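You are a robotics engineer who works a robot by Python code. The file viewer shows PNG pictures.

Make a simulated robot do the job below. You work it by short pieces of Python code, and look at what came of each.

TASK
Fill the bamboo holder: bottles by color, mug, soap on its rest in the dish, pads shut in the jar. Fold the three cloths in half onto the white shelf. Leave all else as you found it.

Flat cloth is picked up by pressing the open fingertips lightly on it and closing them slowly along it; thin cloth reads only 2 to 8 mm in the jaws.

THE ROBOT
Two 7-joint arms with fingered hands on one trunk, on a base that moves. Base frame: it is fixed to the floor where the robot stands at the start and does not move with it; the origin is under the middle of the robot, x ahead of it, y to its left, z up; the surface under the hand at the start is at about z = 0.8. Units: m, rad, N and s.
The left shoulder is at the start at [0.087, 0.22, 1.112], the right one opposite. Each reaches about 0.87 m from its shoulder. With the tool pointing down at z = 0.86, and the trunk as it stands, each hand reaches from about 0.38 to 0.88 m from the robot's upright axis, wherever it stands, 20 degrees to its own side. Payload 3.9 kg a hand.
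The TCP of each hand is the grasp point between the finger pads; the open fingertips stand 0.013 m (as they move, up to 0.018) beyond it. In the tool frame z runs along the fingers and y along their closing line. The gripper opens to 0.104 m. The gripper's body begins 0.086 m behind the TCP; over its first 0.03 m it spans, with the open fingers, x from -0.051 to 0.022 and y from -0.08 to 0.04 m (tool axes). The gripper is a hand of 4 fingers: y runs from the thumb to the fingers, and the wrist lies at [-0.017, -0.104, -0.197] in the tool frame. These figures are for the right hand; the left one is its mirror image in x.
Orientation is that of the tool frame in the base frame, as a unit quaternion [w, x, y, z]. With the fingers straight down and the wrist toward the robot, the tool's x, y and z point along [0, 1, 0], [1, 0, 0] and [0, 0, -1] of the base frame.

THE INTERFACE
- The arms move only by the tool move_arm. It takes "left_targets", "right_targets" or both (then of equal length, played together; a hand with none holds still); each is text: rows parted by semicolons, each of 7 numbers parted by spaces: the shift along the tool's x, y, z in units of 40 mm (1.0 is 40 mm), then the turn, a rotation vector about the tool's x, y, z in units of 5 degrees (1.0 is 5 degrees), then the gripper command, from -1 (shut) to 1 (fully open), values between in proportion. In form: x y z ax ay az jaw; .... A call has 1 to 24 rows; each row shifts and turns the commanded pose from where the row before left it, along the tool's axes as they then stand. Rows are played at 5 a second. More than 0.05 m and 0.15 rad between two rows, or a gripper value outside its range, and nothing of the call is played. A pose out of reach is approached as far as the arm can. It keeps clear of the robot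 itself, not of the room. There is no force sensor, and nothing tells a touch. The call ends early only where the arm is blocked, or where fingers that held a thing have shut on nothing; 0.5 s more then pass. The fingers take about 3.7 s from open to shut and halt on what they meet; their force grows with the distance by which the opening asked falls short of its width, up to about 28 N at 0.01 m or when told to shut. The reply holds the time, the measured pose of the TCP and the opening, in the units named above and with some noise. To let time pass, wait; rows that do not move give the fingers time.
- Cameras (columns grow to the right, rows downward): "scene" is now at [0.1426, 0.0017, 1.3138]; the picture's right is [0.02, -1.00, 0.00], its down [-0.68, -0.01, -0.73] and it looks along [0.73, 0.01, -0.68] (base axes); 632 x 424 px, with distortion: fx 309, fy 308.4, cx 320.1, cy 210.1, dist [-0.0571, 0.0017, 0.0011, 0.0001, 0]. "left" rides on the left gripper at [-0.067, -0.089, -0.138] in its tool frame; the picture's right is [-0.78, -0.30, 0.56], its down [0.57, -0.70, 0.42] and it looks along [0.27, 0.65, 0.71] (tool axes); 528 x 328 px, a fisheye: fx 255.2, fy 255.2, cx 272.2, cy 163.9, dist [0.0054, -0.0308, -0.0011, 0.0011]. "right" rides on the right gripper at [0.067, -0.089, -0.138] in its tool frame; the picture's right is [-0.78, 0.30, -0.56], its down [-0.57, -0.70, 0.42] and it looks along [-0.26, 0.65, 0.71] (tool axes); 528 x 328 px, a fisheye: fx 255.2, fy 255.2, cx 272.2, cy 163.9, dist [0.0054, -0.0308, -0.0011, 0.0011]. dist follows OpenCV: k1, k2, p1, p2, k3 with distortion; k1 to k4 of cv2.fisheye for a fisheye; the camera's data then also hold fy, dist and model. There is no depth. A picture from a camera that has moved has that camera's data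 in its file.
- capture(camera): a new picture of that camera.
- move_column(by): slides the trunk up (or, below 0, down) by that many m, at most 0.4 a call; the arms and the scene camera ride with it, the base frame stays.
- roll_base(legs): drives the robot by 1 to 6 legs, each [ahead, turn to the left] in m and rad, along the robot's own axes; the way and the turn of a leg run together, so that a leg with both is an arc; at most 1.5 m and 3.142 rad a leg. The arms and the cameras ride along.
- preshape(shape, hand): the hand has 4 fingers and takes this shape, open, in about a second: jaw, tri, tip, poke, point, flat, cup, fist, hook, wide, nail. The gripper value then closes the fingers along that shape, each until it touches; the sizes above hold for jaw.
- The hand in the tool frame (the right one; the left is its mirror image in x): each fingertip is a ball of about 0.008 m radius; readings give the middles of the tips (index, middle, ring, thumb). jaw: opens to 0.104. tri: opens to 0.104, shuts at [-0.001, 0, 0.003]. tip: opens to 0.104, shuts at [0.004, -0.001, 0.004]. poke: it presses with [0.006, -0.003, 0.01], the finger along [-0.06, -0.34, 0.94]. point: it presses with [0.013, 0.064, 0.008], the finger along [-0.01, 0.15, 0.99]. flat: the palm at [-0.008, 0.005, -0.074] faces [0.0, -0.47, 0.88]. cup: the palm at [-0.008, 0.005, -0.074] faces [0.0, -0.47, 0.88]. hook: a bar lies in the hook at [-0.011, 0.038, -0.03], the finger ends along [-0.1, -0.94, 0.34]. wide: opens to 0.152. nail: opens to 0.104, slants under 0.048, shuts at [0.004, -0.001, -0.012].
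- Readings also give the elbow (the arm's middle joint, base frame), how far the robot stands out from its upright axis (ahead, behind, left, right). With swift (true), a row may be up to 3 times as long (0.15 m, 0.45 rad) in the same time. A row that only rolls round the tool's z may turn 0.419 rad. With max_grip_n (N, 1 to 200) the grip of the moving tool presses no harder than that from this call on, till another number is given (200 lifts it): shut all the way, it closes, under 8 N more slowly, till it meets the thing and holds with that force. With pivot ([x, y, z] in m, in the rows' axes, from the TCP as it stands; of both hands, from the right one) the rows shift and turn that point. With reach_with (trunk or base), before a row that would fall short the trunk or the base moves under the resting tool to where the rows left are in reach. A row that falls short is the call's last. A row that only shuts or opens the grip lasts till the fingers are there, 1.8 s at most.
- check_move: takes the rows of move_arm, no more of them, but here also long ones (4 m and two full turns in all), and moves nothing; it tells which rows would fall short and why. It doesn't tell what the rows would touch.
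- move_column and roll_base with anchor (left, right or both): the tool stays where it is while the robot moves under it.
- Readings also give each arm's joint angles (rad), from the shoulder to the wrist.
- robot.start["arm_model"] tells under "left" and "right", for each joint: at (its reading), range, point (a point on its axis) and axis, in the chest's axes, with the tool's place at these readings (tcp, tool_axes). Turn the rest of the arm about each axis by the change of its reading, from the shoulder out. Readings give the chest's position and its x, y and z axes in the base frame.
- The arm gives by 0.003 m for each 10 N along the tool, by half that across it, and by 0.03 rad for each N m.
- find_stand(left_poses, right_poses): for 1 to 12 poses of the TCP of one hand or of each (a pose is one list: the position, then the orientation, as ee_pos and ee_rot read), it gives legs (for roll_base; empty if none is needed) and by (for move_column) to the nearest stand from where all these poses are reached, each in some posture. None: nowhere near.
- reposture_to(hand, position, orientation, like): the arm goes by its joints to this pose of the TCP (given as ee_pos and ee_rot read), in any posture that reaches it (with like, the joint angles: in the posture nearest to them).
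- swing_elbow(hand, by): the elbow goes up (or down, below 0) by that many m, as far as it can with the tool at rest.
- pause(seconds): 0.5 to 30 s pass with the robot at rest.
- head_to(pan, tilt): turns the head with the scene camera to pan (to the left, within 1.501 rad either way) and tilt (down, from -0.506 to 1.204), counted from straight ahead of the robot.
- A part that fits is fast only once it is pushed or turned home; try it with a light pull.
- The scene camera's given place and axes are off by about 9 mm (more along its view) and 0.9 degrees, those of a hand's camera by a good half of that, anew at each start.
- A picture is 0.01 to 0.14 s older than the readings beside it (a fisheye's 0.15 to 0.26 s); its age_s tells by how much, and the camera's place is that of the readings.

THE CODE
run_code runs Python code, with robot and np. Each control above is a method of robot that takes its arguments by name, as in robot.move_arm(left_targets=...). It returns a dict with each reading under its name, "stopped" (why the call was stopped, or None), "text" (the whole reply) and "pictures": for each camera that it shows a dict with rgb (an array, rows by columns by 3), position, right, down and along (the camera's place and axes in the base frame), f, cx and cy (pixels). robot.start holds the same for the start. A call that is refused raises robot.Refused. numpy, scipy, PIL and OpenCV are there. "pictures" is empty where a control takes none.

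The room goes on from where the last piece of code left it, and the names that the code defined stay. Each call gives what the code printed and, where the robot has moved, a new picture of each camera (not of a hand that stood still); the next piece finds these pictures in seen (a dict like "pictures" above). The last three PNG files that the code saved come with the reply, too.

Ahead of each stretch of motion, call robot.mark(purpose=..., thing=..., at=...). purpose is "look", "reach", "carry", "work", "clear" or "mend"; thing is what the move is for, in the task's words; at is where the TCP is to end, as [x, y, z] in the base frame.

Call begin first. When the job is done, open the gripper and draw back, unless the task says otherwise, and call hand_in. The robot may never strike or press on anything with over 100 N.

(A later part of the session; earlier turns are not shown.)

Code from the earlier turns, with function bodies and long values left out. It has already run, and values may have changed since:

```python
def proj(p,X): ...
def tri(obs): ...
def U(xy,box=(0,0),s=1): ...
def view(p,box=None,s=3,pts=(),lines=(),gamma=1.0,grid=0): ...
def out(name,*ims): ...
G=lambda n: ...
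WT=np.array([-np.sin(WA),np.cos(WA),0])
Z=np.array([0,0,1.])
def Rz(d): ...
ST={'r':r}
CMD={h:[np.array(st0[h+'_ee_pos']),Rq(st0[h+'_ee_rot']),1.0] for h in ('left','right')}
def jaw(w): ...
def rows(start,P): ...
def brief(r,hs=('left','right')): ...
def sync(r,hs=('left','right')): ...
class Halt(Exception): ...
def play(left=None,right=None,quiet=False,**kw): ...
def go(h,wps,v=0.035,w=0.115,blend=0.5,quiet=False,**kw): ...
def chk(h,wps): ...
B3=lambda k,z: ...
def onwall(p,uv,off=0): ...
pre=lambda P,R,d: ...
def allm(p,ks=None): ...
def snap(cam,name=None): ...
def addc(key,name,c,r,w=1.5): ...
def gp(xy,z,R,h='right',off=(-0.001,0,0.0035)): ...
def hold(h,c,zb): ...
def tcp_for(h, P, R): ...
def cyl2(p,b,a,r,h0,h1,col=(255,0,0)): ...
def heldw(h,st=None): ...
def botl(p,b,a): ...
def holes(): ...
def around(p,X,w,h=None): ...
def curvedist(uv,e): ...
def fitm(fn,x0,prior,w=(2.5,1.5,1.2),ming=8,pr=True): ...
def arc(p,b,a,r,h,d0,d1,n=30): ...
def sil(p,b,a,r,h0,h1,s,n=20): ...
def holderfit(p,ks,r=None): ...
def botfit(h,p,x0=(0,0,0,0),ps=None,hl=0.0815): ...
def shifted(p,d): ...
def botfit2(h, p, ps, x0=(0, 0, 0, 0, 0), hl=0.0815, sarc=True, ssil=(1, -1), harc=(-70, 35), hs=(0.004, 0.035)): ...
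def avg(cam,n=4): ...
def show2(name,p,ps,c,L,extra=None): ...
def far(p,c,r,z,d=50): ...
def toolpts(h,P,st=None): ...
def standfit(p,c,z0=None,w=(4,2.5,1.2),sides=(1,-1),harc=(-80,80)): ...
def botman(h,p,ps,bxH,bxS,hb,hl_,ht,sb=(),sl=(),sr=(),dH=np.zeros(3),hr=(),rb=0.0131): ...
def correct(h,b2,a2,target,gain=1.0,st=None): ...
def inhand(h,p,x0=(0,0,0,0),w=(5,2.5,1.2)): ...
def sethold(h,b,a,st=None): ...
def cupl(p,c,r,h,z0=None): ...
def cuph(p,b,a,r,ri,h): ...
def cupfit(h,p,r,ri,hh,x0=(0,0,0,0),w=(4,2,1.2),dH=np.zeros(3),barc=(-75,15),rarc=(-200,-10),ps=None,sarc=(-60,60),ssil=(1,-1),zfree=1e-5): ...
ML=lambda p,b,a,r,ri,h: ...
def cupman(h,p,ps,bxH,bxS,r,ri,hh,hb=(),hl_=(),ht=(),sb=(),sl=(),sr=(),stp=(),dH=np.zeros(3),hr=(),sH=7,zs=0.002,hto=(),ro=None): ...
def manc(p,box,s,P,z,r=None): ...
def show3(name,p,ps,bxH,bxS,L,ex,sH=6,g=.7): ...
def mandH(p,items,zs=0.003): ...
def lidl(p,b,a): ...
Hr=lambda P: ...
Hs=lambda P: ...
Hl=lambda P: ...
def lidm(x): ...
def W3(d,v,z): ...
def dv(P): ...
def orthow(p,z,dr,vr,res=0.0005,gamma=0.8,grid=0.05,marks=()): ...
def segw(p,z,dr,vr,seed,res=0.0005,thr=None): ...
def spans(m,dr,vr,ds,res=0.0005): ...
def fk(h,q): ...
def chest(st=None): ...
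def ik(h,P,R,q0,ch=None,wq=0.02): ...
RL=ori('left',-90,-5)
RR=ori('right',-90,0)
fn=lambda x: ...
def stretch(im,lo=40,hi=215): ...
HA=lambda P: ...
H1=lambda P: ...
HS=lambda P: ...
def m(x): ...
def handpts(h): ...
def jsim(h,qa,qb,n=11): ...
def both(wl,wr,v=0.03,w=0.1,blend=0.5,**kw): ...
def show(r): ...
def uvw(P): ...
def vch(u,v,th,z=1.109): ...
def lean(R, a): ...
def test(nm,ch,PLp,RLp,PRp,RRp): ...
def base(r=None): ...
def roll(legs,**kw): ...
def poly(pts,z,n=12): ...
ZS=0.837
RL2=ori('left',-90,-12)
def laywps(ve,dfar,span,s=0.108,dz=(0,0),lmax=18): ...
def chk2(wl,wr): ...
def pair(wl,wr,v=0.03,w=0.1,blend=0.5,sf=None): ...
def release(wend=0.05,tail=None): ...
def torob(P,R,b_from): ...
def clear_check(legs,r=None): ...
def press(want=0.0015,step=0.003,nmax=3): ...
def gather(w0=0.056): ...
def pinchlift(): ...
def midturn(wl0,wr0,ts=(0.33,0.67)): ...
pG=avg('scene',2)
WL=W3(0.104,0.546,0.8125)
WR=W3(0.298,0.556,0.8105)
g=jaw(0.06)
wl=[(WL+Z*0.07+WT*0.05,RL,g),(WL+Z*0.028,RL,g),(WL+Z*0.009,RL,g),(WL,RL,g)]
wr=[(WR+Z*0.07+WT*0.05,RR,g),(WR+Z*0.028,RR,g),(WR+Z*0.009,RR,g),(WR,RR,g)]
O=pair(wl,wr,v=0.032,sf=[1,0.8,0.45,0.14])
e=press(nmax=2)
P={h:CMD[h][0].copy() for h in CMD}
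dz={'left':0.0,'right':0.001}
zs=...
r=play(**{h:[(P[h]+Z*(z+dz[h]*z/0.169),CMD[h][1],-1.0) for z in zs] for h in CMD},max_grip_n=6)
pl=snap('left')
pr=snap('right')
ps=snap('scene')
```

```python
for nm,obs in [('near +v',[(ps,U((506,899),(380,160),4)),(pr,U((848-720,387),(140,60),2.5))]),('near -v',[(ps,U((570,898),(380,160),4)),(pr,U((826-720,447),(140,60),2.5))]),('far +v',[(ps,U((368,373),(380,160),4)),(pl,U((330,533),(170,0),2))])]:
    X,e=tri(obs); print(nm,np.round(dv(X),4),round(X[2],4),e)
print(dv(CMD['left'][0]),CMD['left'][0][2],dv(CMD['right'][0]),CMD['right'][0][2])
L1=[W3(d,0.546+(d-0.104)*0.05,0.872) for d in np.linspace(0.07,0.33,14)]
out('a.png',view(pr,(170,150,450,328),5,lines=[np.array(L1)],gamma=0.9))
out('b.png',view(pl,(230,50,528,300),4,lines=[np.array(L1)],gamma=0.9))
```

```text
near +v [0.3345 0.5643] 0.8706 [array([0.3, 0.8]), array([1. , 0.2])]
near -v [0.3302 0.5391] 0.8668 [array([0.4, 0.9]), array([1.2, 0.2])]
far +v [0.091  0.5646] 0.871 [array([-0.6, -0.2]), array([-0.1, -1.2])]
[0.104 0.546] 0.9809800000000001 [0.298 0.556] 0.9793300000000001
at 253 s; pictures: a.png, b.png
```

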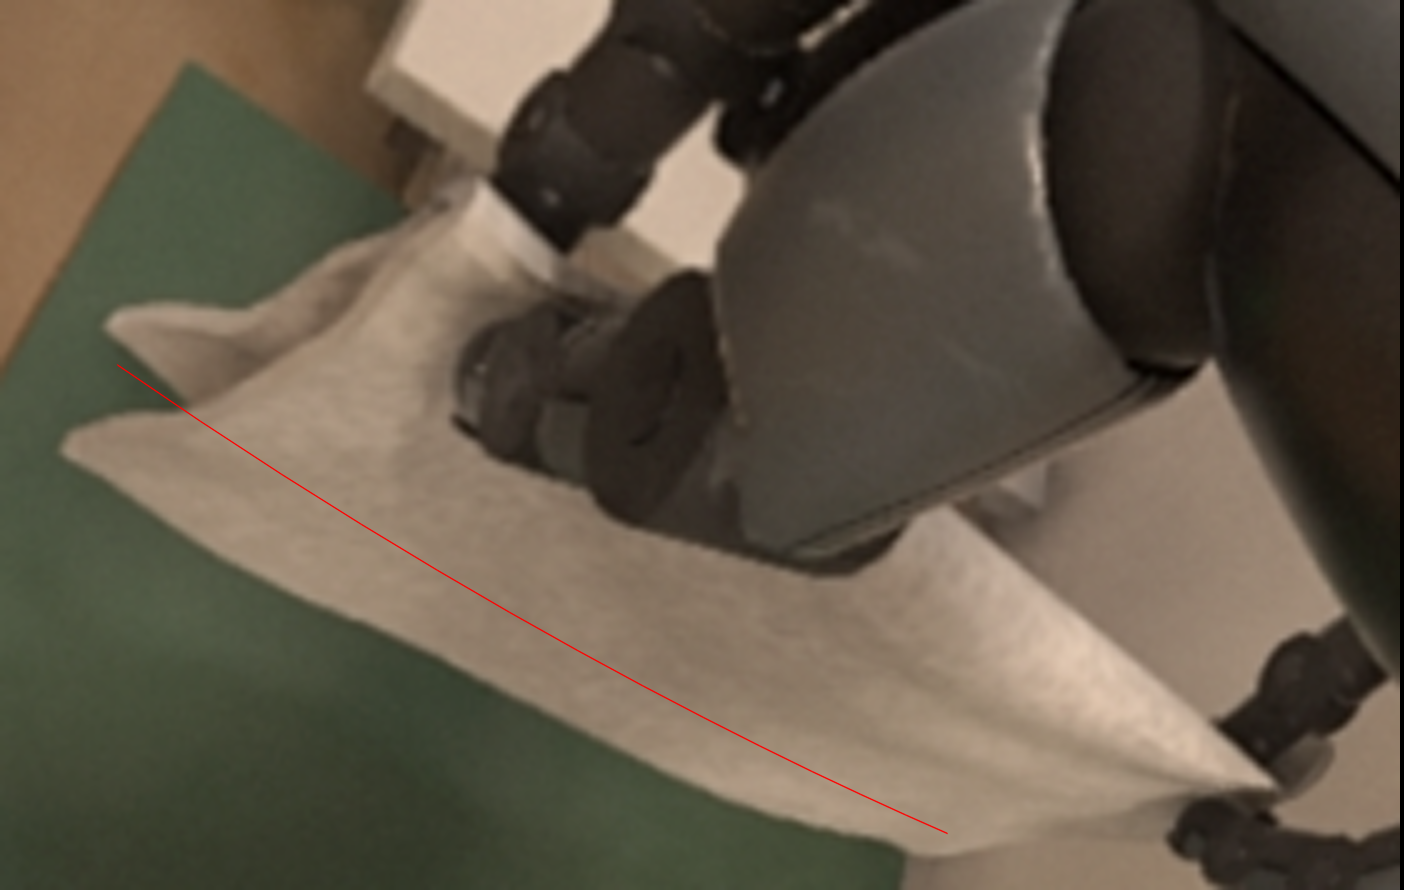

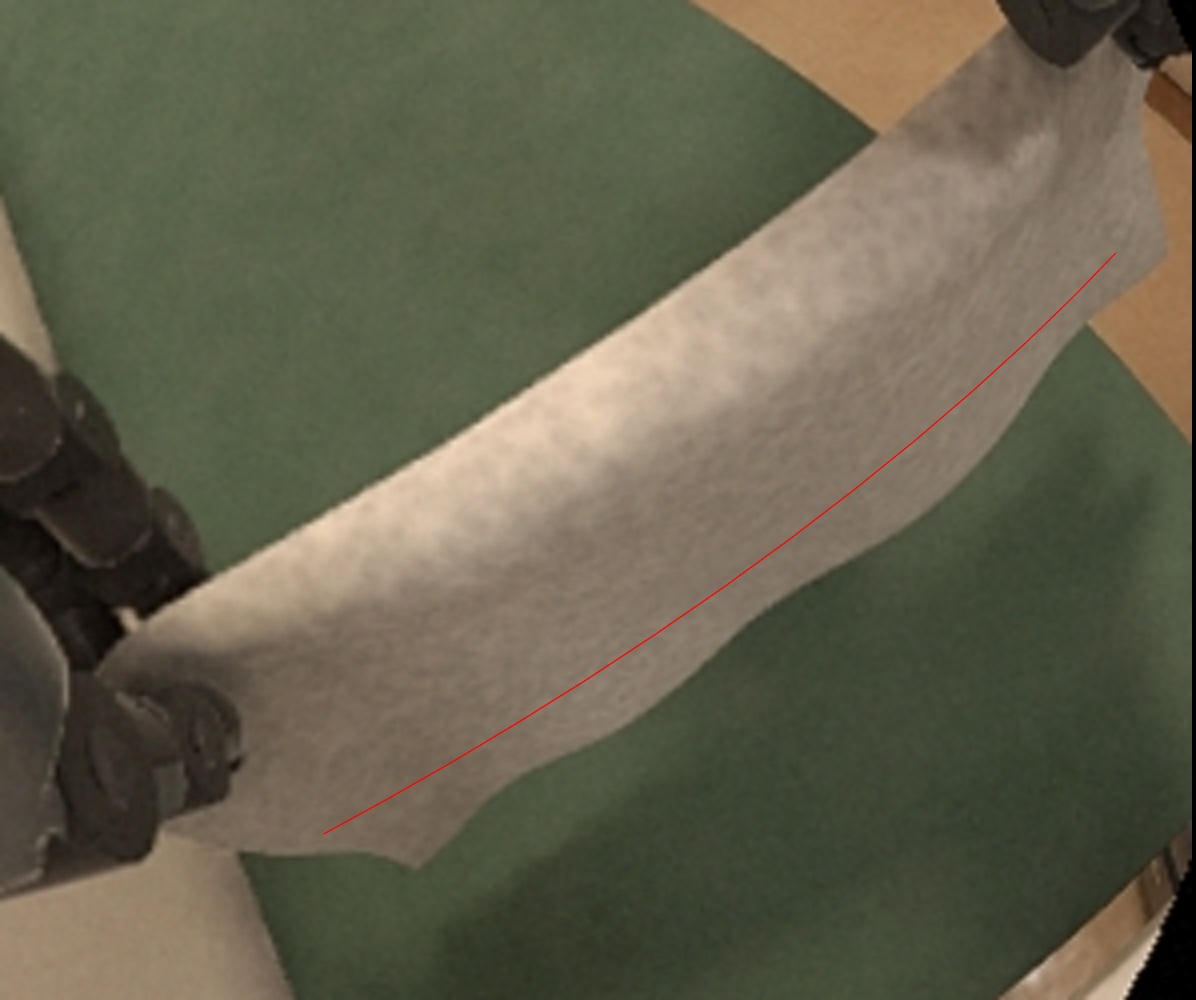

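```python
s=0.112
K=[(0.874,s+0.028,-4),(0.864,s+0.004,-8),(0.835,s-0.003,-12),(0.805,s-0.018,-15),(0.775,0.064,-17),(0.752,0.036,-18),(0.741,0.021,-18)]
wl=[(W3(0.061,a,ZS+b),lean(RL2,l),-1.0) for a,b,l in K]; wr=[(W3(0.255,a,ZS+b),lean(RR,l),-1.0) for a,b,l in K]
robot.mark(purpose='carry',thing='white cloth',at=[float(x) for x in wr[-1][0]])
O=pair(wl,wr,v=0.028,w=0.09,blend=0.6,sf=[1,0.45,0.5,0.55,0.58,0.55,0.42]); print(len(O['left']))
r=play(**O); show(r)
pl=snap('left'); pr=snap('right'); ps=snap('scene')
out('a.png',view(pl,(170,0,528,328),2,gamma=0.9),view(pr,(140,60,460,328),2.5,gamma=0.9))
out('b.png',view(ps,(200,170,460,390),5,gamma=0.8))
```

```text
26
t 259.4 stopped None
 left [0.6013, 0.7956, 0.8583] err mm [-0.3  0.3  0.3] deg [-0.2 -0.2 -0. ] w 0.0100 q [ 1.95  0.74 -2.02  1.69  1.99 -0.62 -0.43] elb [0.36 1.06 1.25]
 right [0.408, 0.7787, 0.8574] err mm [-0.3 -0.  -0.6] deg [-0.3  0.2  0.1] w 0.0063 q [ 1.05  1.16 -1.36  1.92 -0.82  0.69  1.84] elb [0.25 0.34 1.08]
left tri w 0.01 tool [[-0.0077, 0.0098, 0.0036], [0.0104, 0.0108, 0.0035], [0.0309, -0.0039, -0.0653], [-0.0011, -0.0089, 0.0009]] 
    dvz [[0.068, 0.7336, 0.8504], [0.0504, 0.7314, 0.8538], [0.0448, 0.7236, 0.9265], [0.0622, 0.7501, 0.86]]
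right tip w 0.0063 tool [[0.008, 0.009, 0.0043], [-0.0114, -0.0023, -0.0566], [-0.0306, -0.0049, -0.0641], [0.0001, -0.0078, 0.0023]] 
    dvz [[0.2633, 0.7509, 0.8561], [0.2436, 0.7216, 0.9106], [0.2244, 0.7169, 0.9168], [0.2554, 0.7343, 0.8528]]
at 259 s; pictures: scene, right, left, a.png, b.png
```

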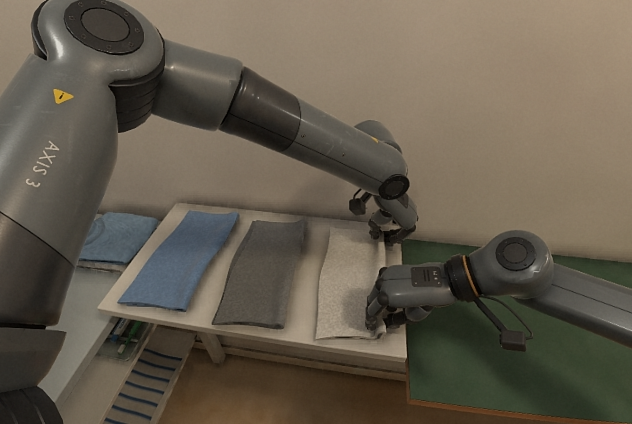

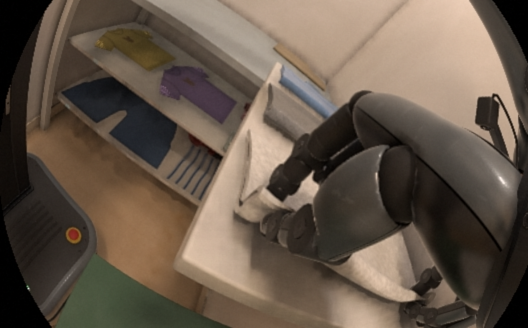

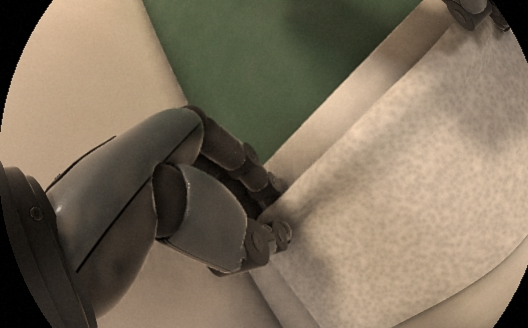

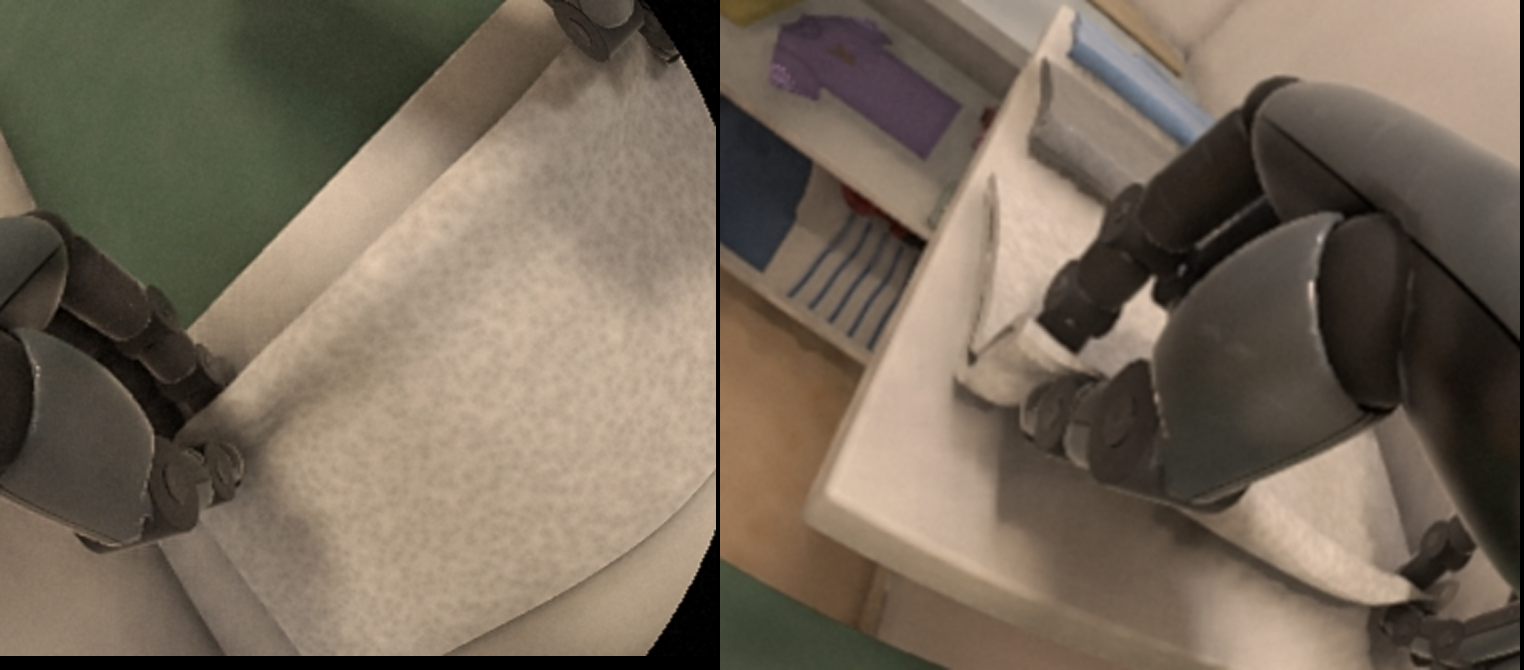

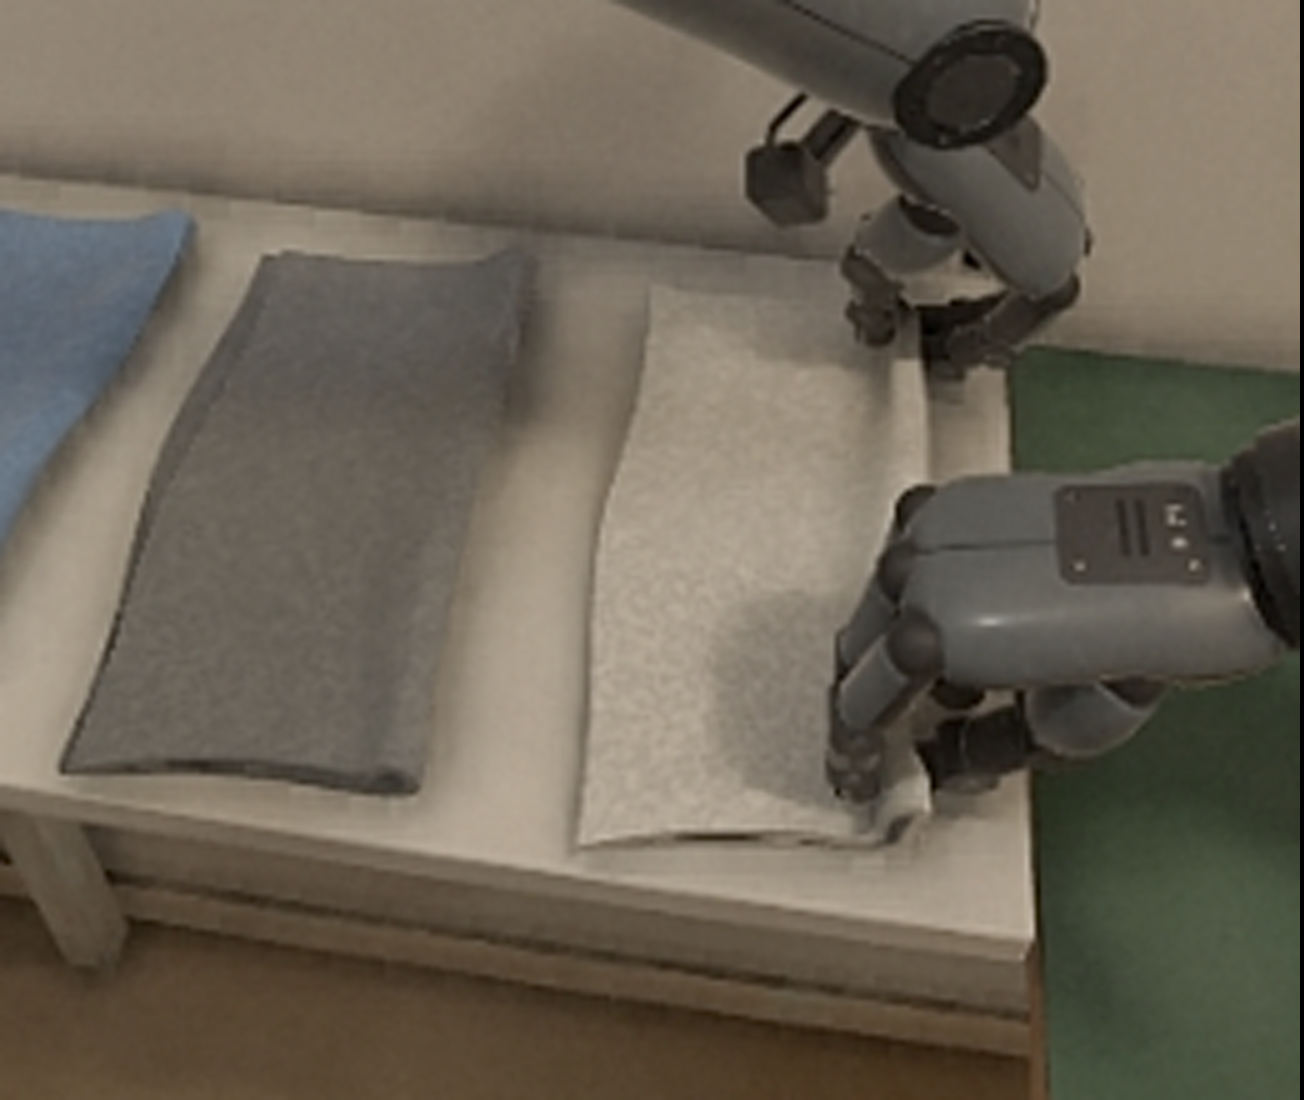

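```python
O=release()
robot.mark(purpose='clear',thing='white cloth',at=[float(x) for x in O['right'][-1][0]])
r=play(**O); show(r)
ps=avg('scene',4); pr=avg('right',3); pl=avg('left',2)
out('b.png',view(ps,(90,180,430,380),4,gamma=0.8))
out('a.png',orthow(ps,0.843,(-0.02,0.35),(0.66,1.26),0.0005))
out('c.png',view(pr,(180,0,420,200),5,gamma=0.9))
```

```text
t 263.2 stopped None
 left [0.6002, 0.6567, 0.9311] err mm [-1.2 -0.1  1.1] deg [ 0.1 -0.1  0.1] w 0.0488 q [ 1.96  0.62 -1.83  1.56  2.09 -0.5  -0.38] elb [0.37 1.02 1.25]
 right [0.4077, 0.6397, 0.93] err mm [-0.4 -0.5  0. ] deg [-0.2 -0.1 -0.2] w 0.0481 q [ 1.2   1.53 -1.28  2.01 -0.88  1.05  1.95] elb [0.18 0.31 1.16]
left tri w 0.0488 tool [[-0.0103, 0.0314, 0.0039], [0.0105, 0.0323, 0.0044], [0.0307, -0.0065, -0.0534], [0.0005, -0.0342, 0.0031]] 
    dvz [[0.0834, 0.5716, 0.9251], [0.063, 0.5707, 0.929], [0.0554, 0.6095, 0.9897], [0.0731, 0.6372, 0.9282]]
right tip w 0.0481 tool [[0.0106, 0.0319, 0.0049], [-0.0109, -0.0039, -0.046], [-0.0299, -0.0069, -0.0544], [0.0004, -0.0336, 0.0036]] 
    dvz [[0.278, 0.6345, 0.925], [0.2567, 0.5988, 0.976], [0.2377, 0.5958, 0.9845], [0.268, 0.5689, 0.9265]]
at 263 s; pictures: scene, right, left, b.png, a.png, c.png
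```

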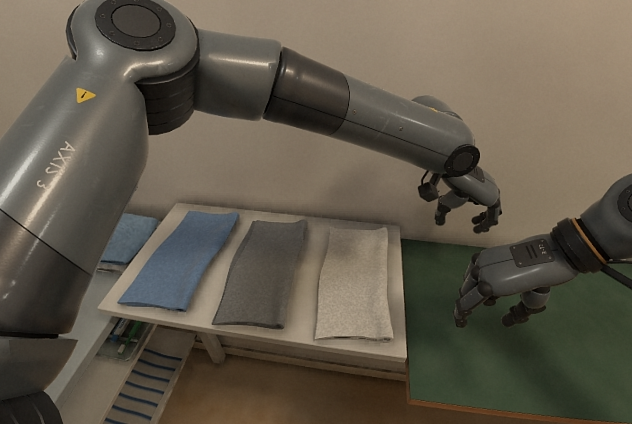

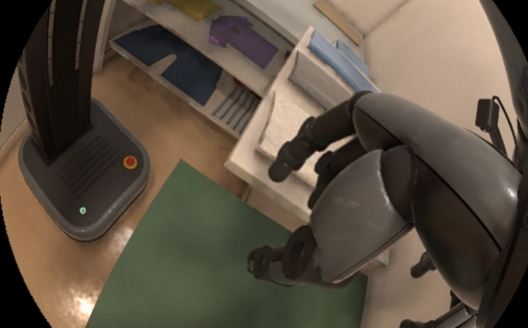

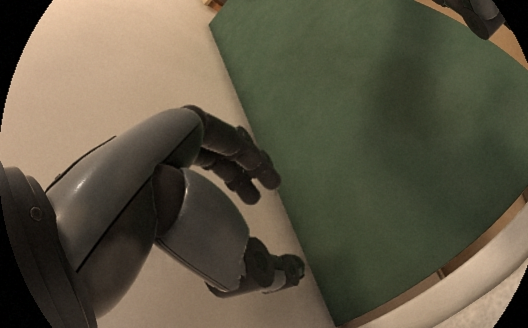

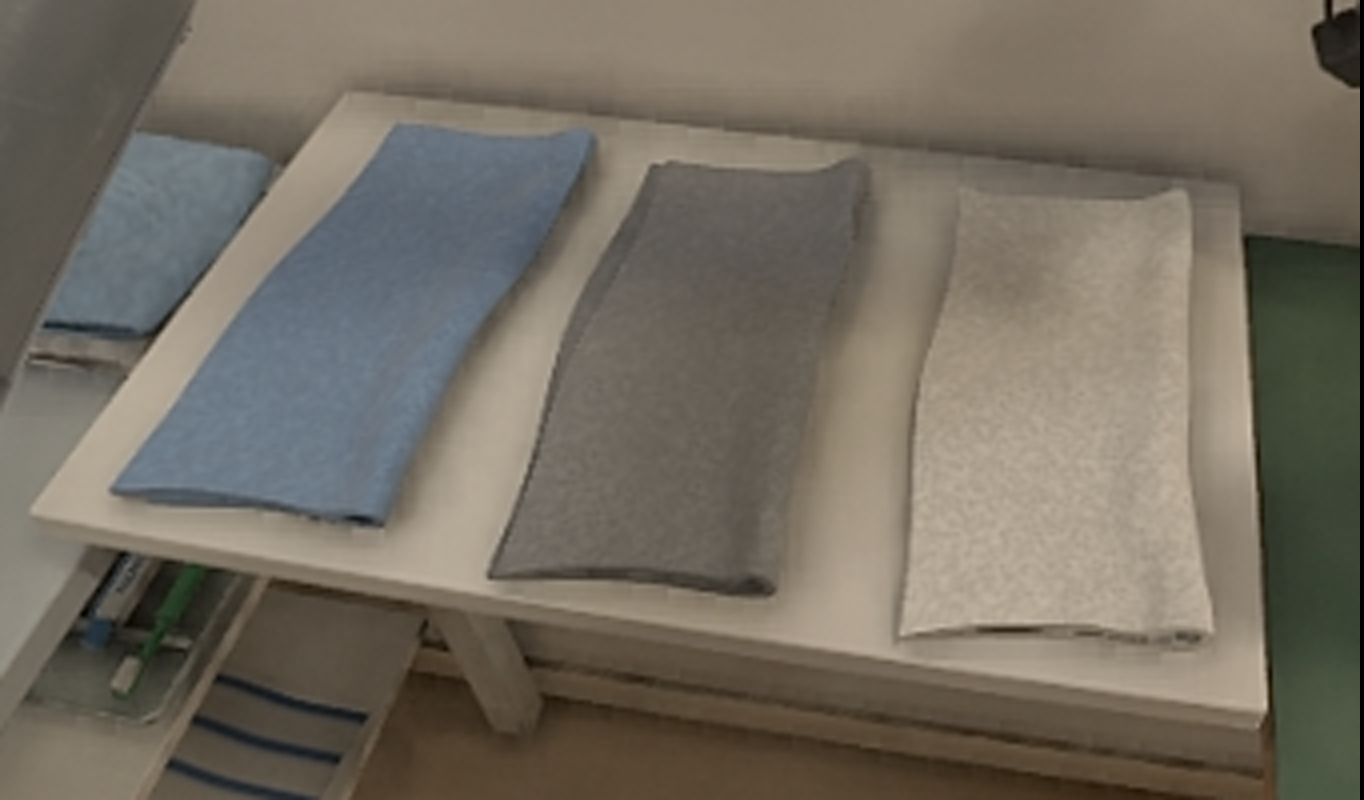

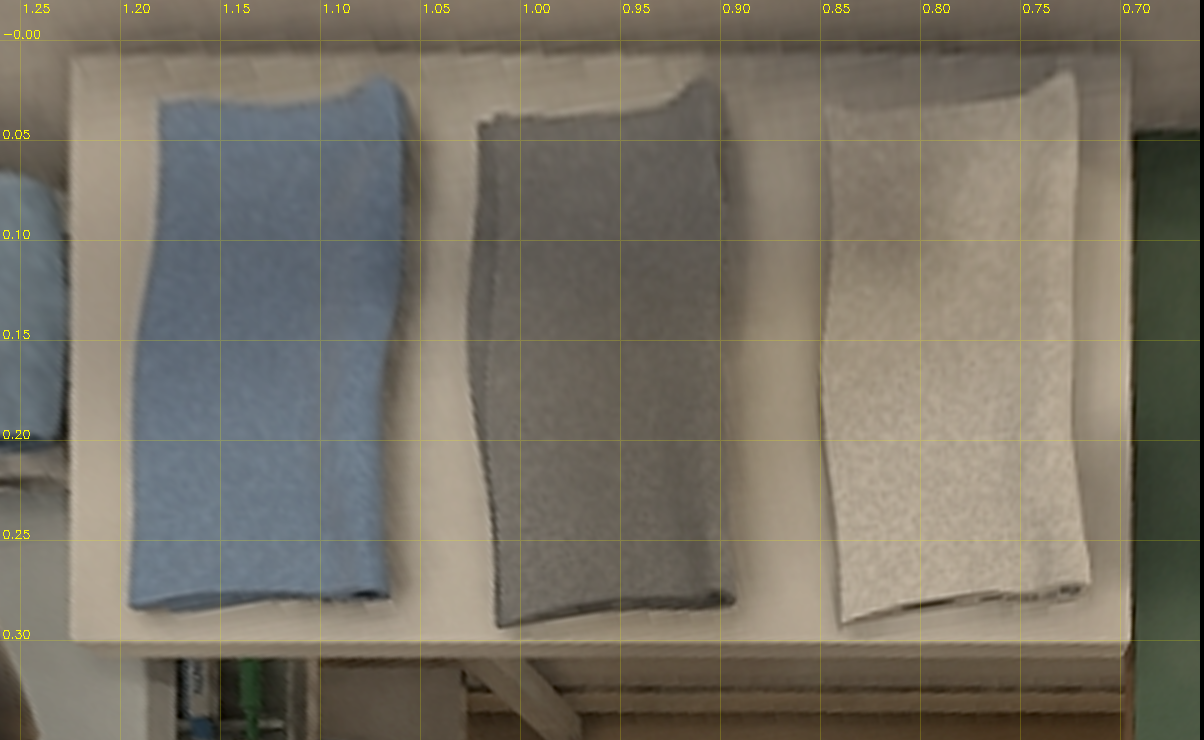

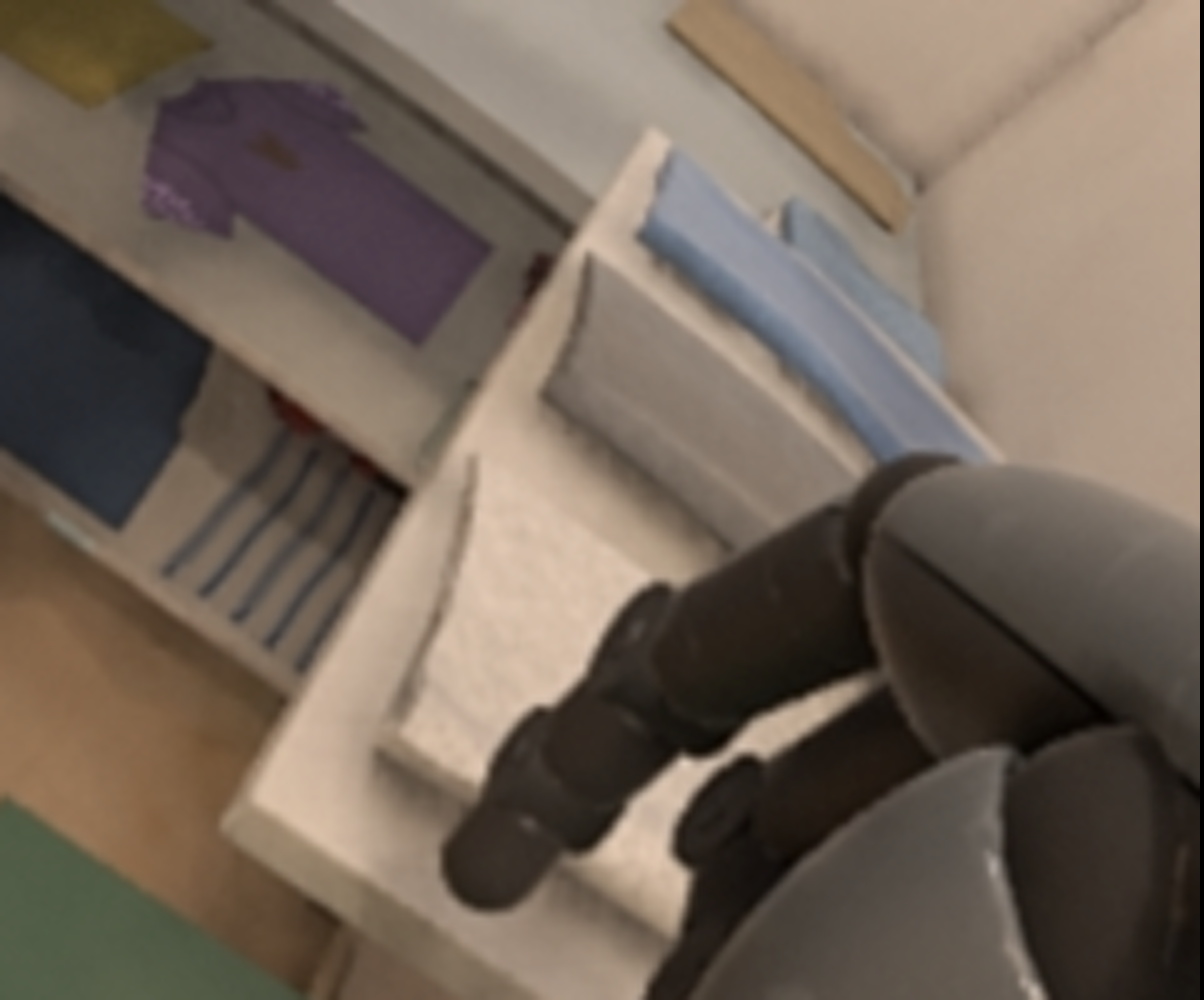

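```python
wl=[(W3(0.18,0.60,1.02),RL,1.0)]; wr=[(W3(0.35,0.50,1.01),Rz(-10)@RR,1.0)]
chk2(wl,wr)
robot.mark(purpose='clear',thing='white shelf',at=[float(x) for x in wr[0][0]])
O=pair(wl,wr,v=0.018); print(len(O['left']))
r=play(**O,max_grip_n=200); print(r['stands out'])
pl=avg('left',6); ps=avg('scene',4)
q=proj(pl,np.array([0.48,-0.23,0.84])); print(q)
x,y=int(q[0]),int(q[1]); out('a.png',view(pl,(max(x-60,0),max(y-45,0),x+60,max(y-45,0)+90),9,gamma=0.8))
out('b.png',orthow(ps,0.843,(-0.02,0.35),(0.66,1.26),0.0006))
```

```text
every row is in reach
left fingertips at the last pose, as now bent (base frame): [[0.488, 0.613, 1.016], [0.509, 0.614, 1.018], [0.519, 0.655, 1.077], [0.492, 0.68, 1.017]]
right fingertips at the last pose, as now bent (base frame): [[0.327, 0.564, 1.005], [0.344, 0.526, 1.057], [0.363, 0.521, 1.065], [0.331, 0.498, 1.008]]
10
t 265.7 stopped None
 left [0.4942, 0.6461, 1.0207] err mm [-0.9  1.5  0.7] deg [ 0.  -0.2  0. ] w 0.0966 q [ 2.16  0.78 -1.74  1.84  2.2  -0.61 -0.17] elb [0.33 1.05 1.31]
 right [0.3335, 0.5315, 1.01] err mm [-0.7  1.   0. ] deg [-0.2  0.1  0.1] w 0.1025 q [ 1.17  2.15 -1.22  2.21 -0.57  1.19  1.74] elb [0.02 0.31 1.23]
[0.55, 0.24, 0.34, 0.56]
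[249.4609  14.4213]
at 266 s; pictures: scene, right, left, a.png, b.png
```

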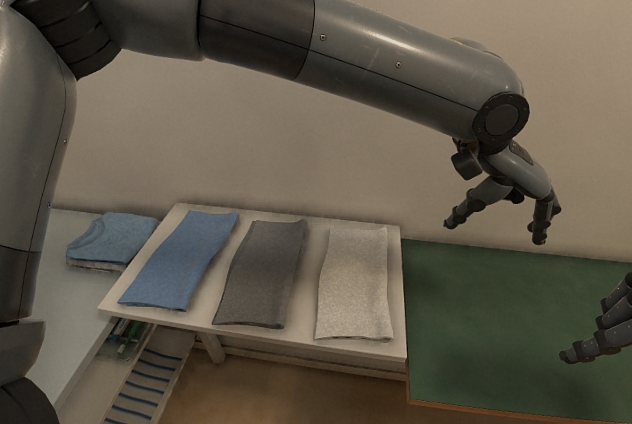

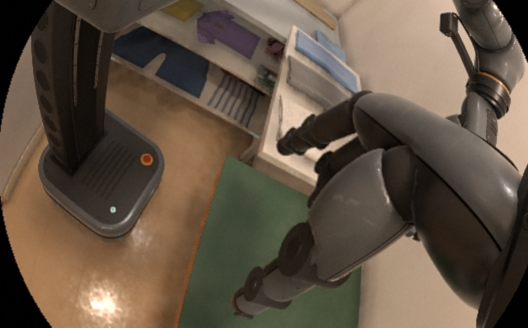

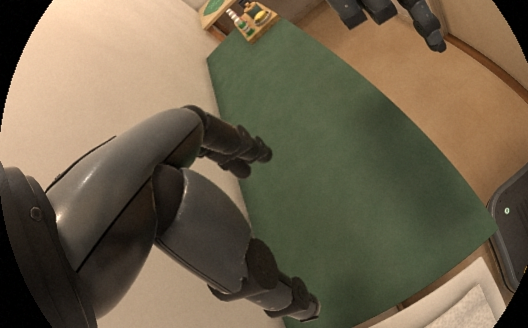

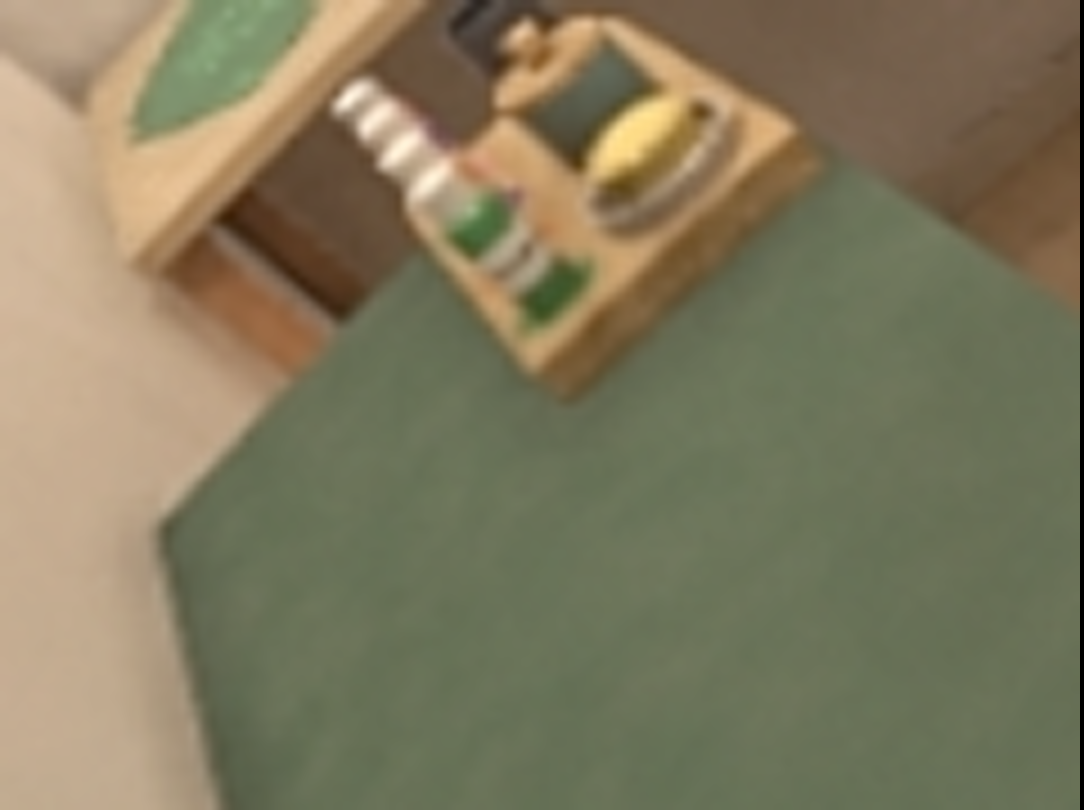

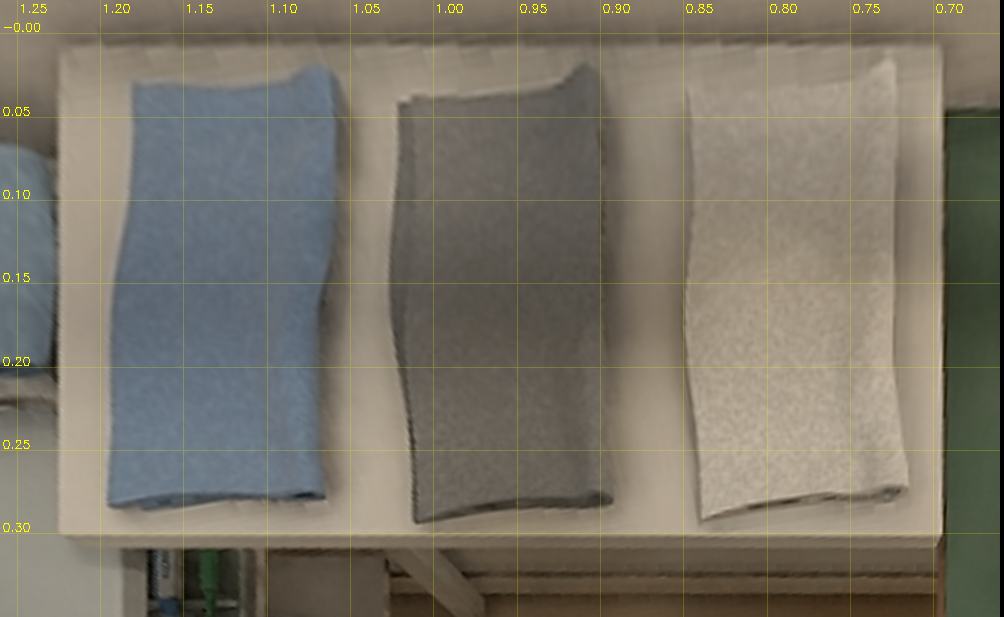

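Request:
hand_in()

```text
Handed in.
```

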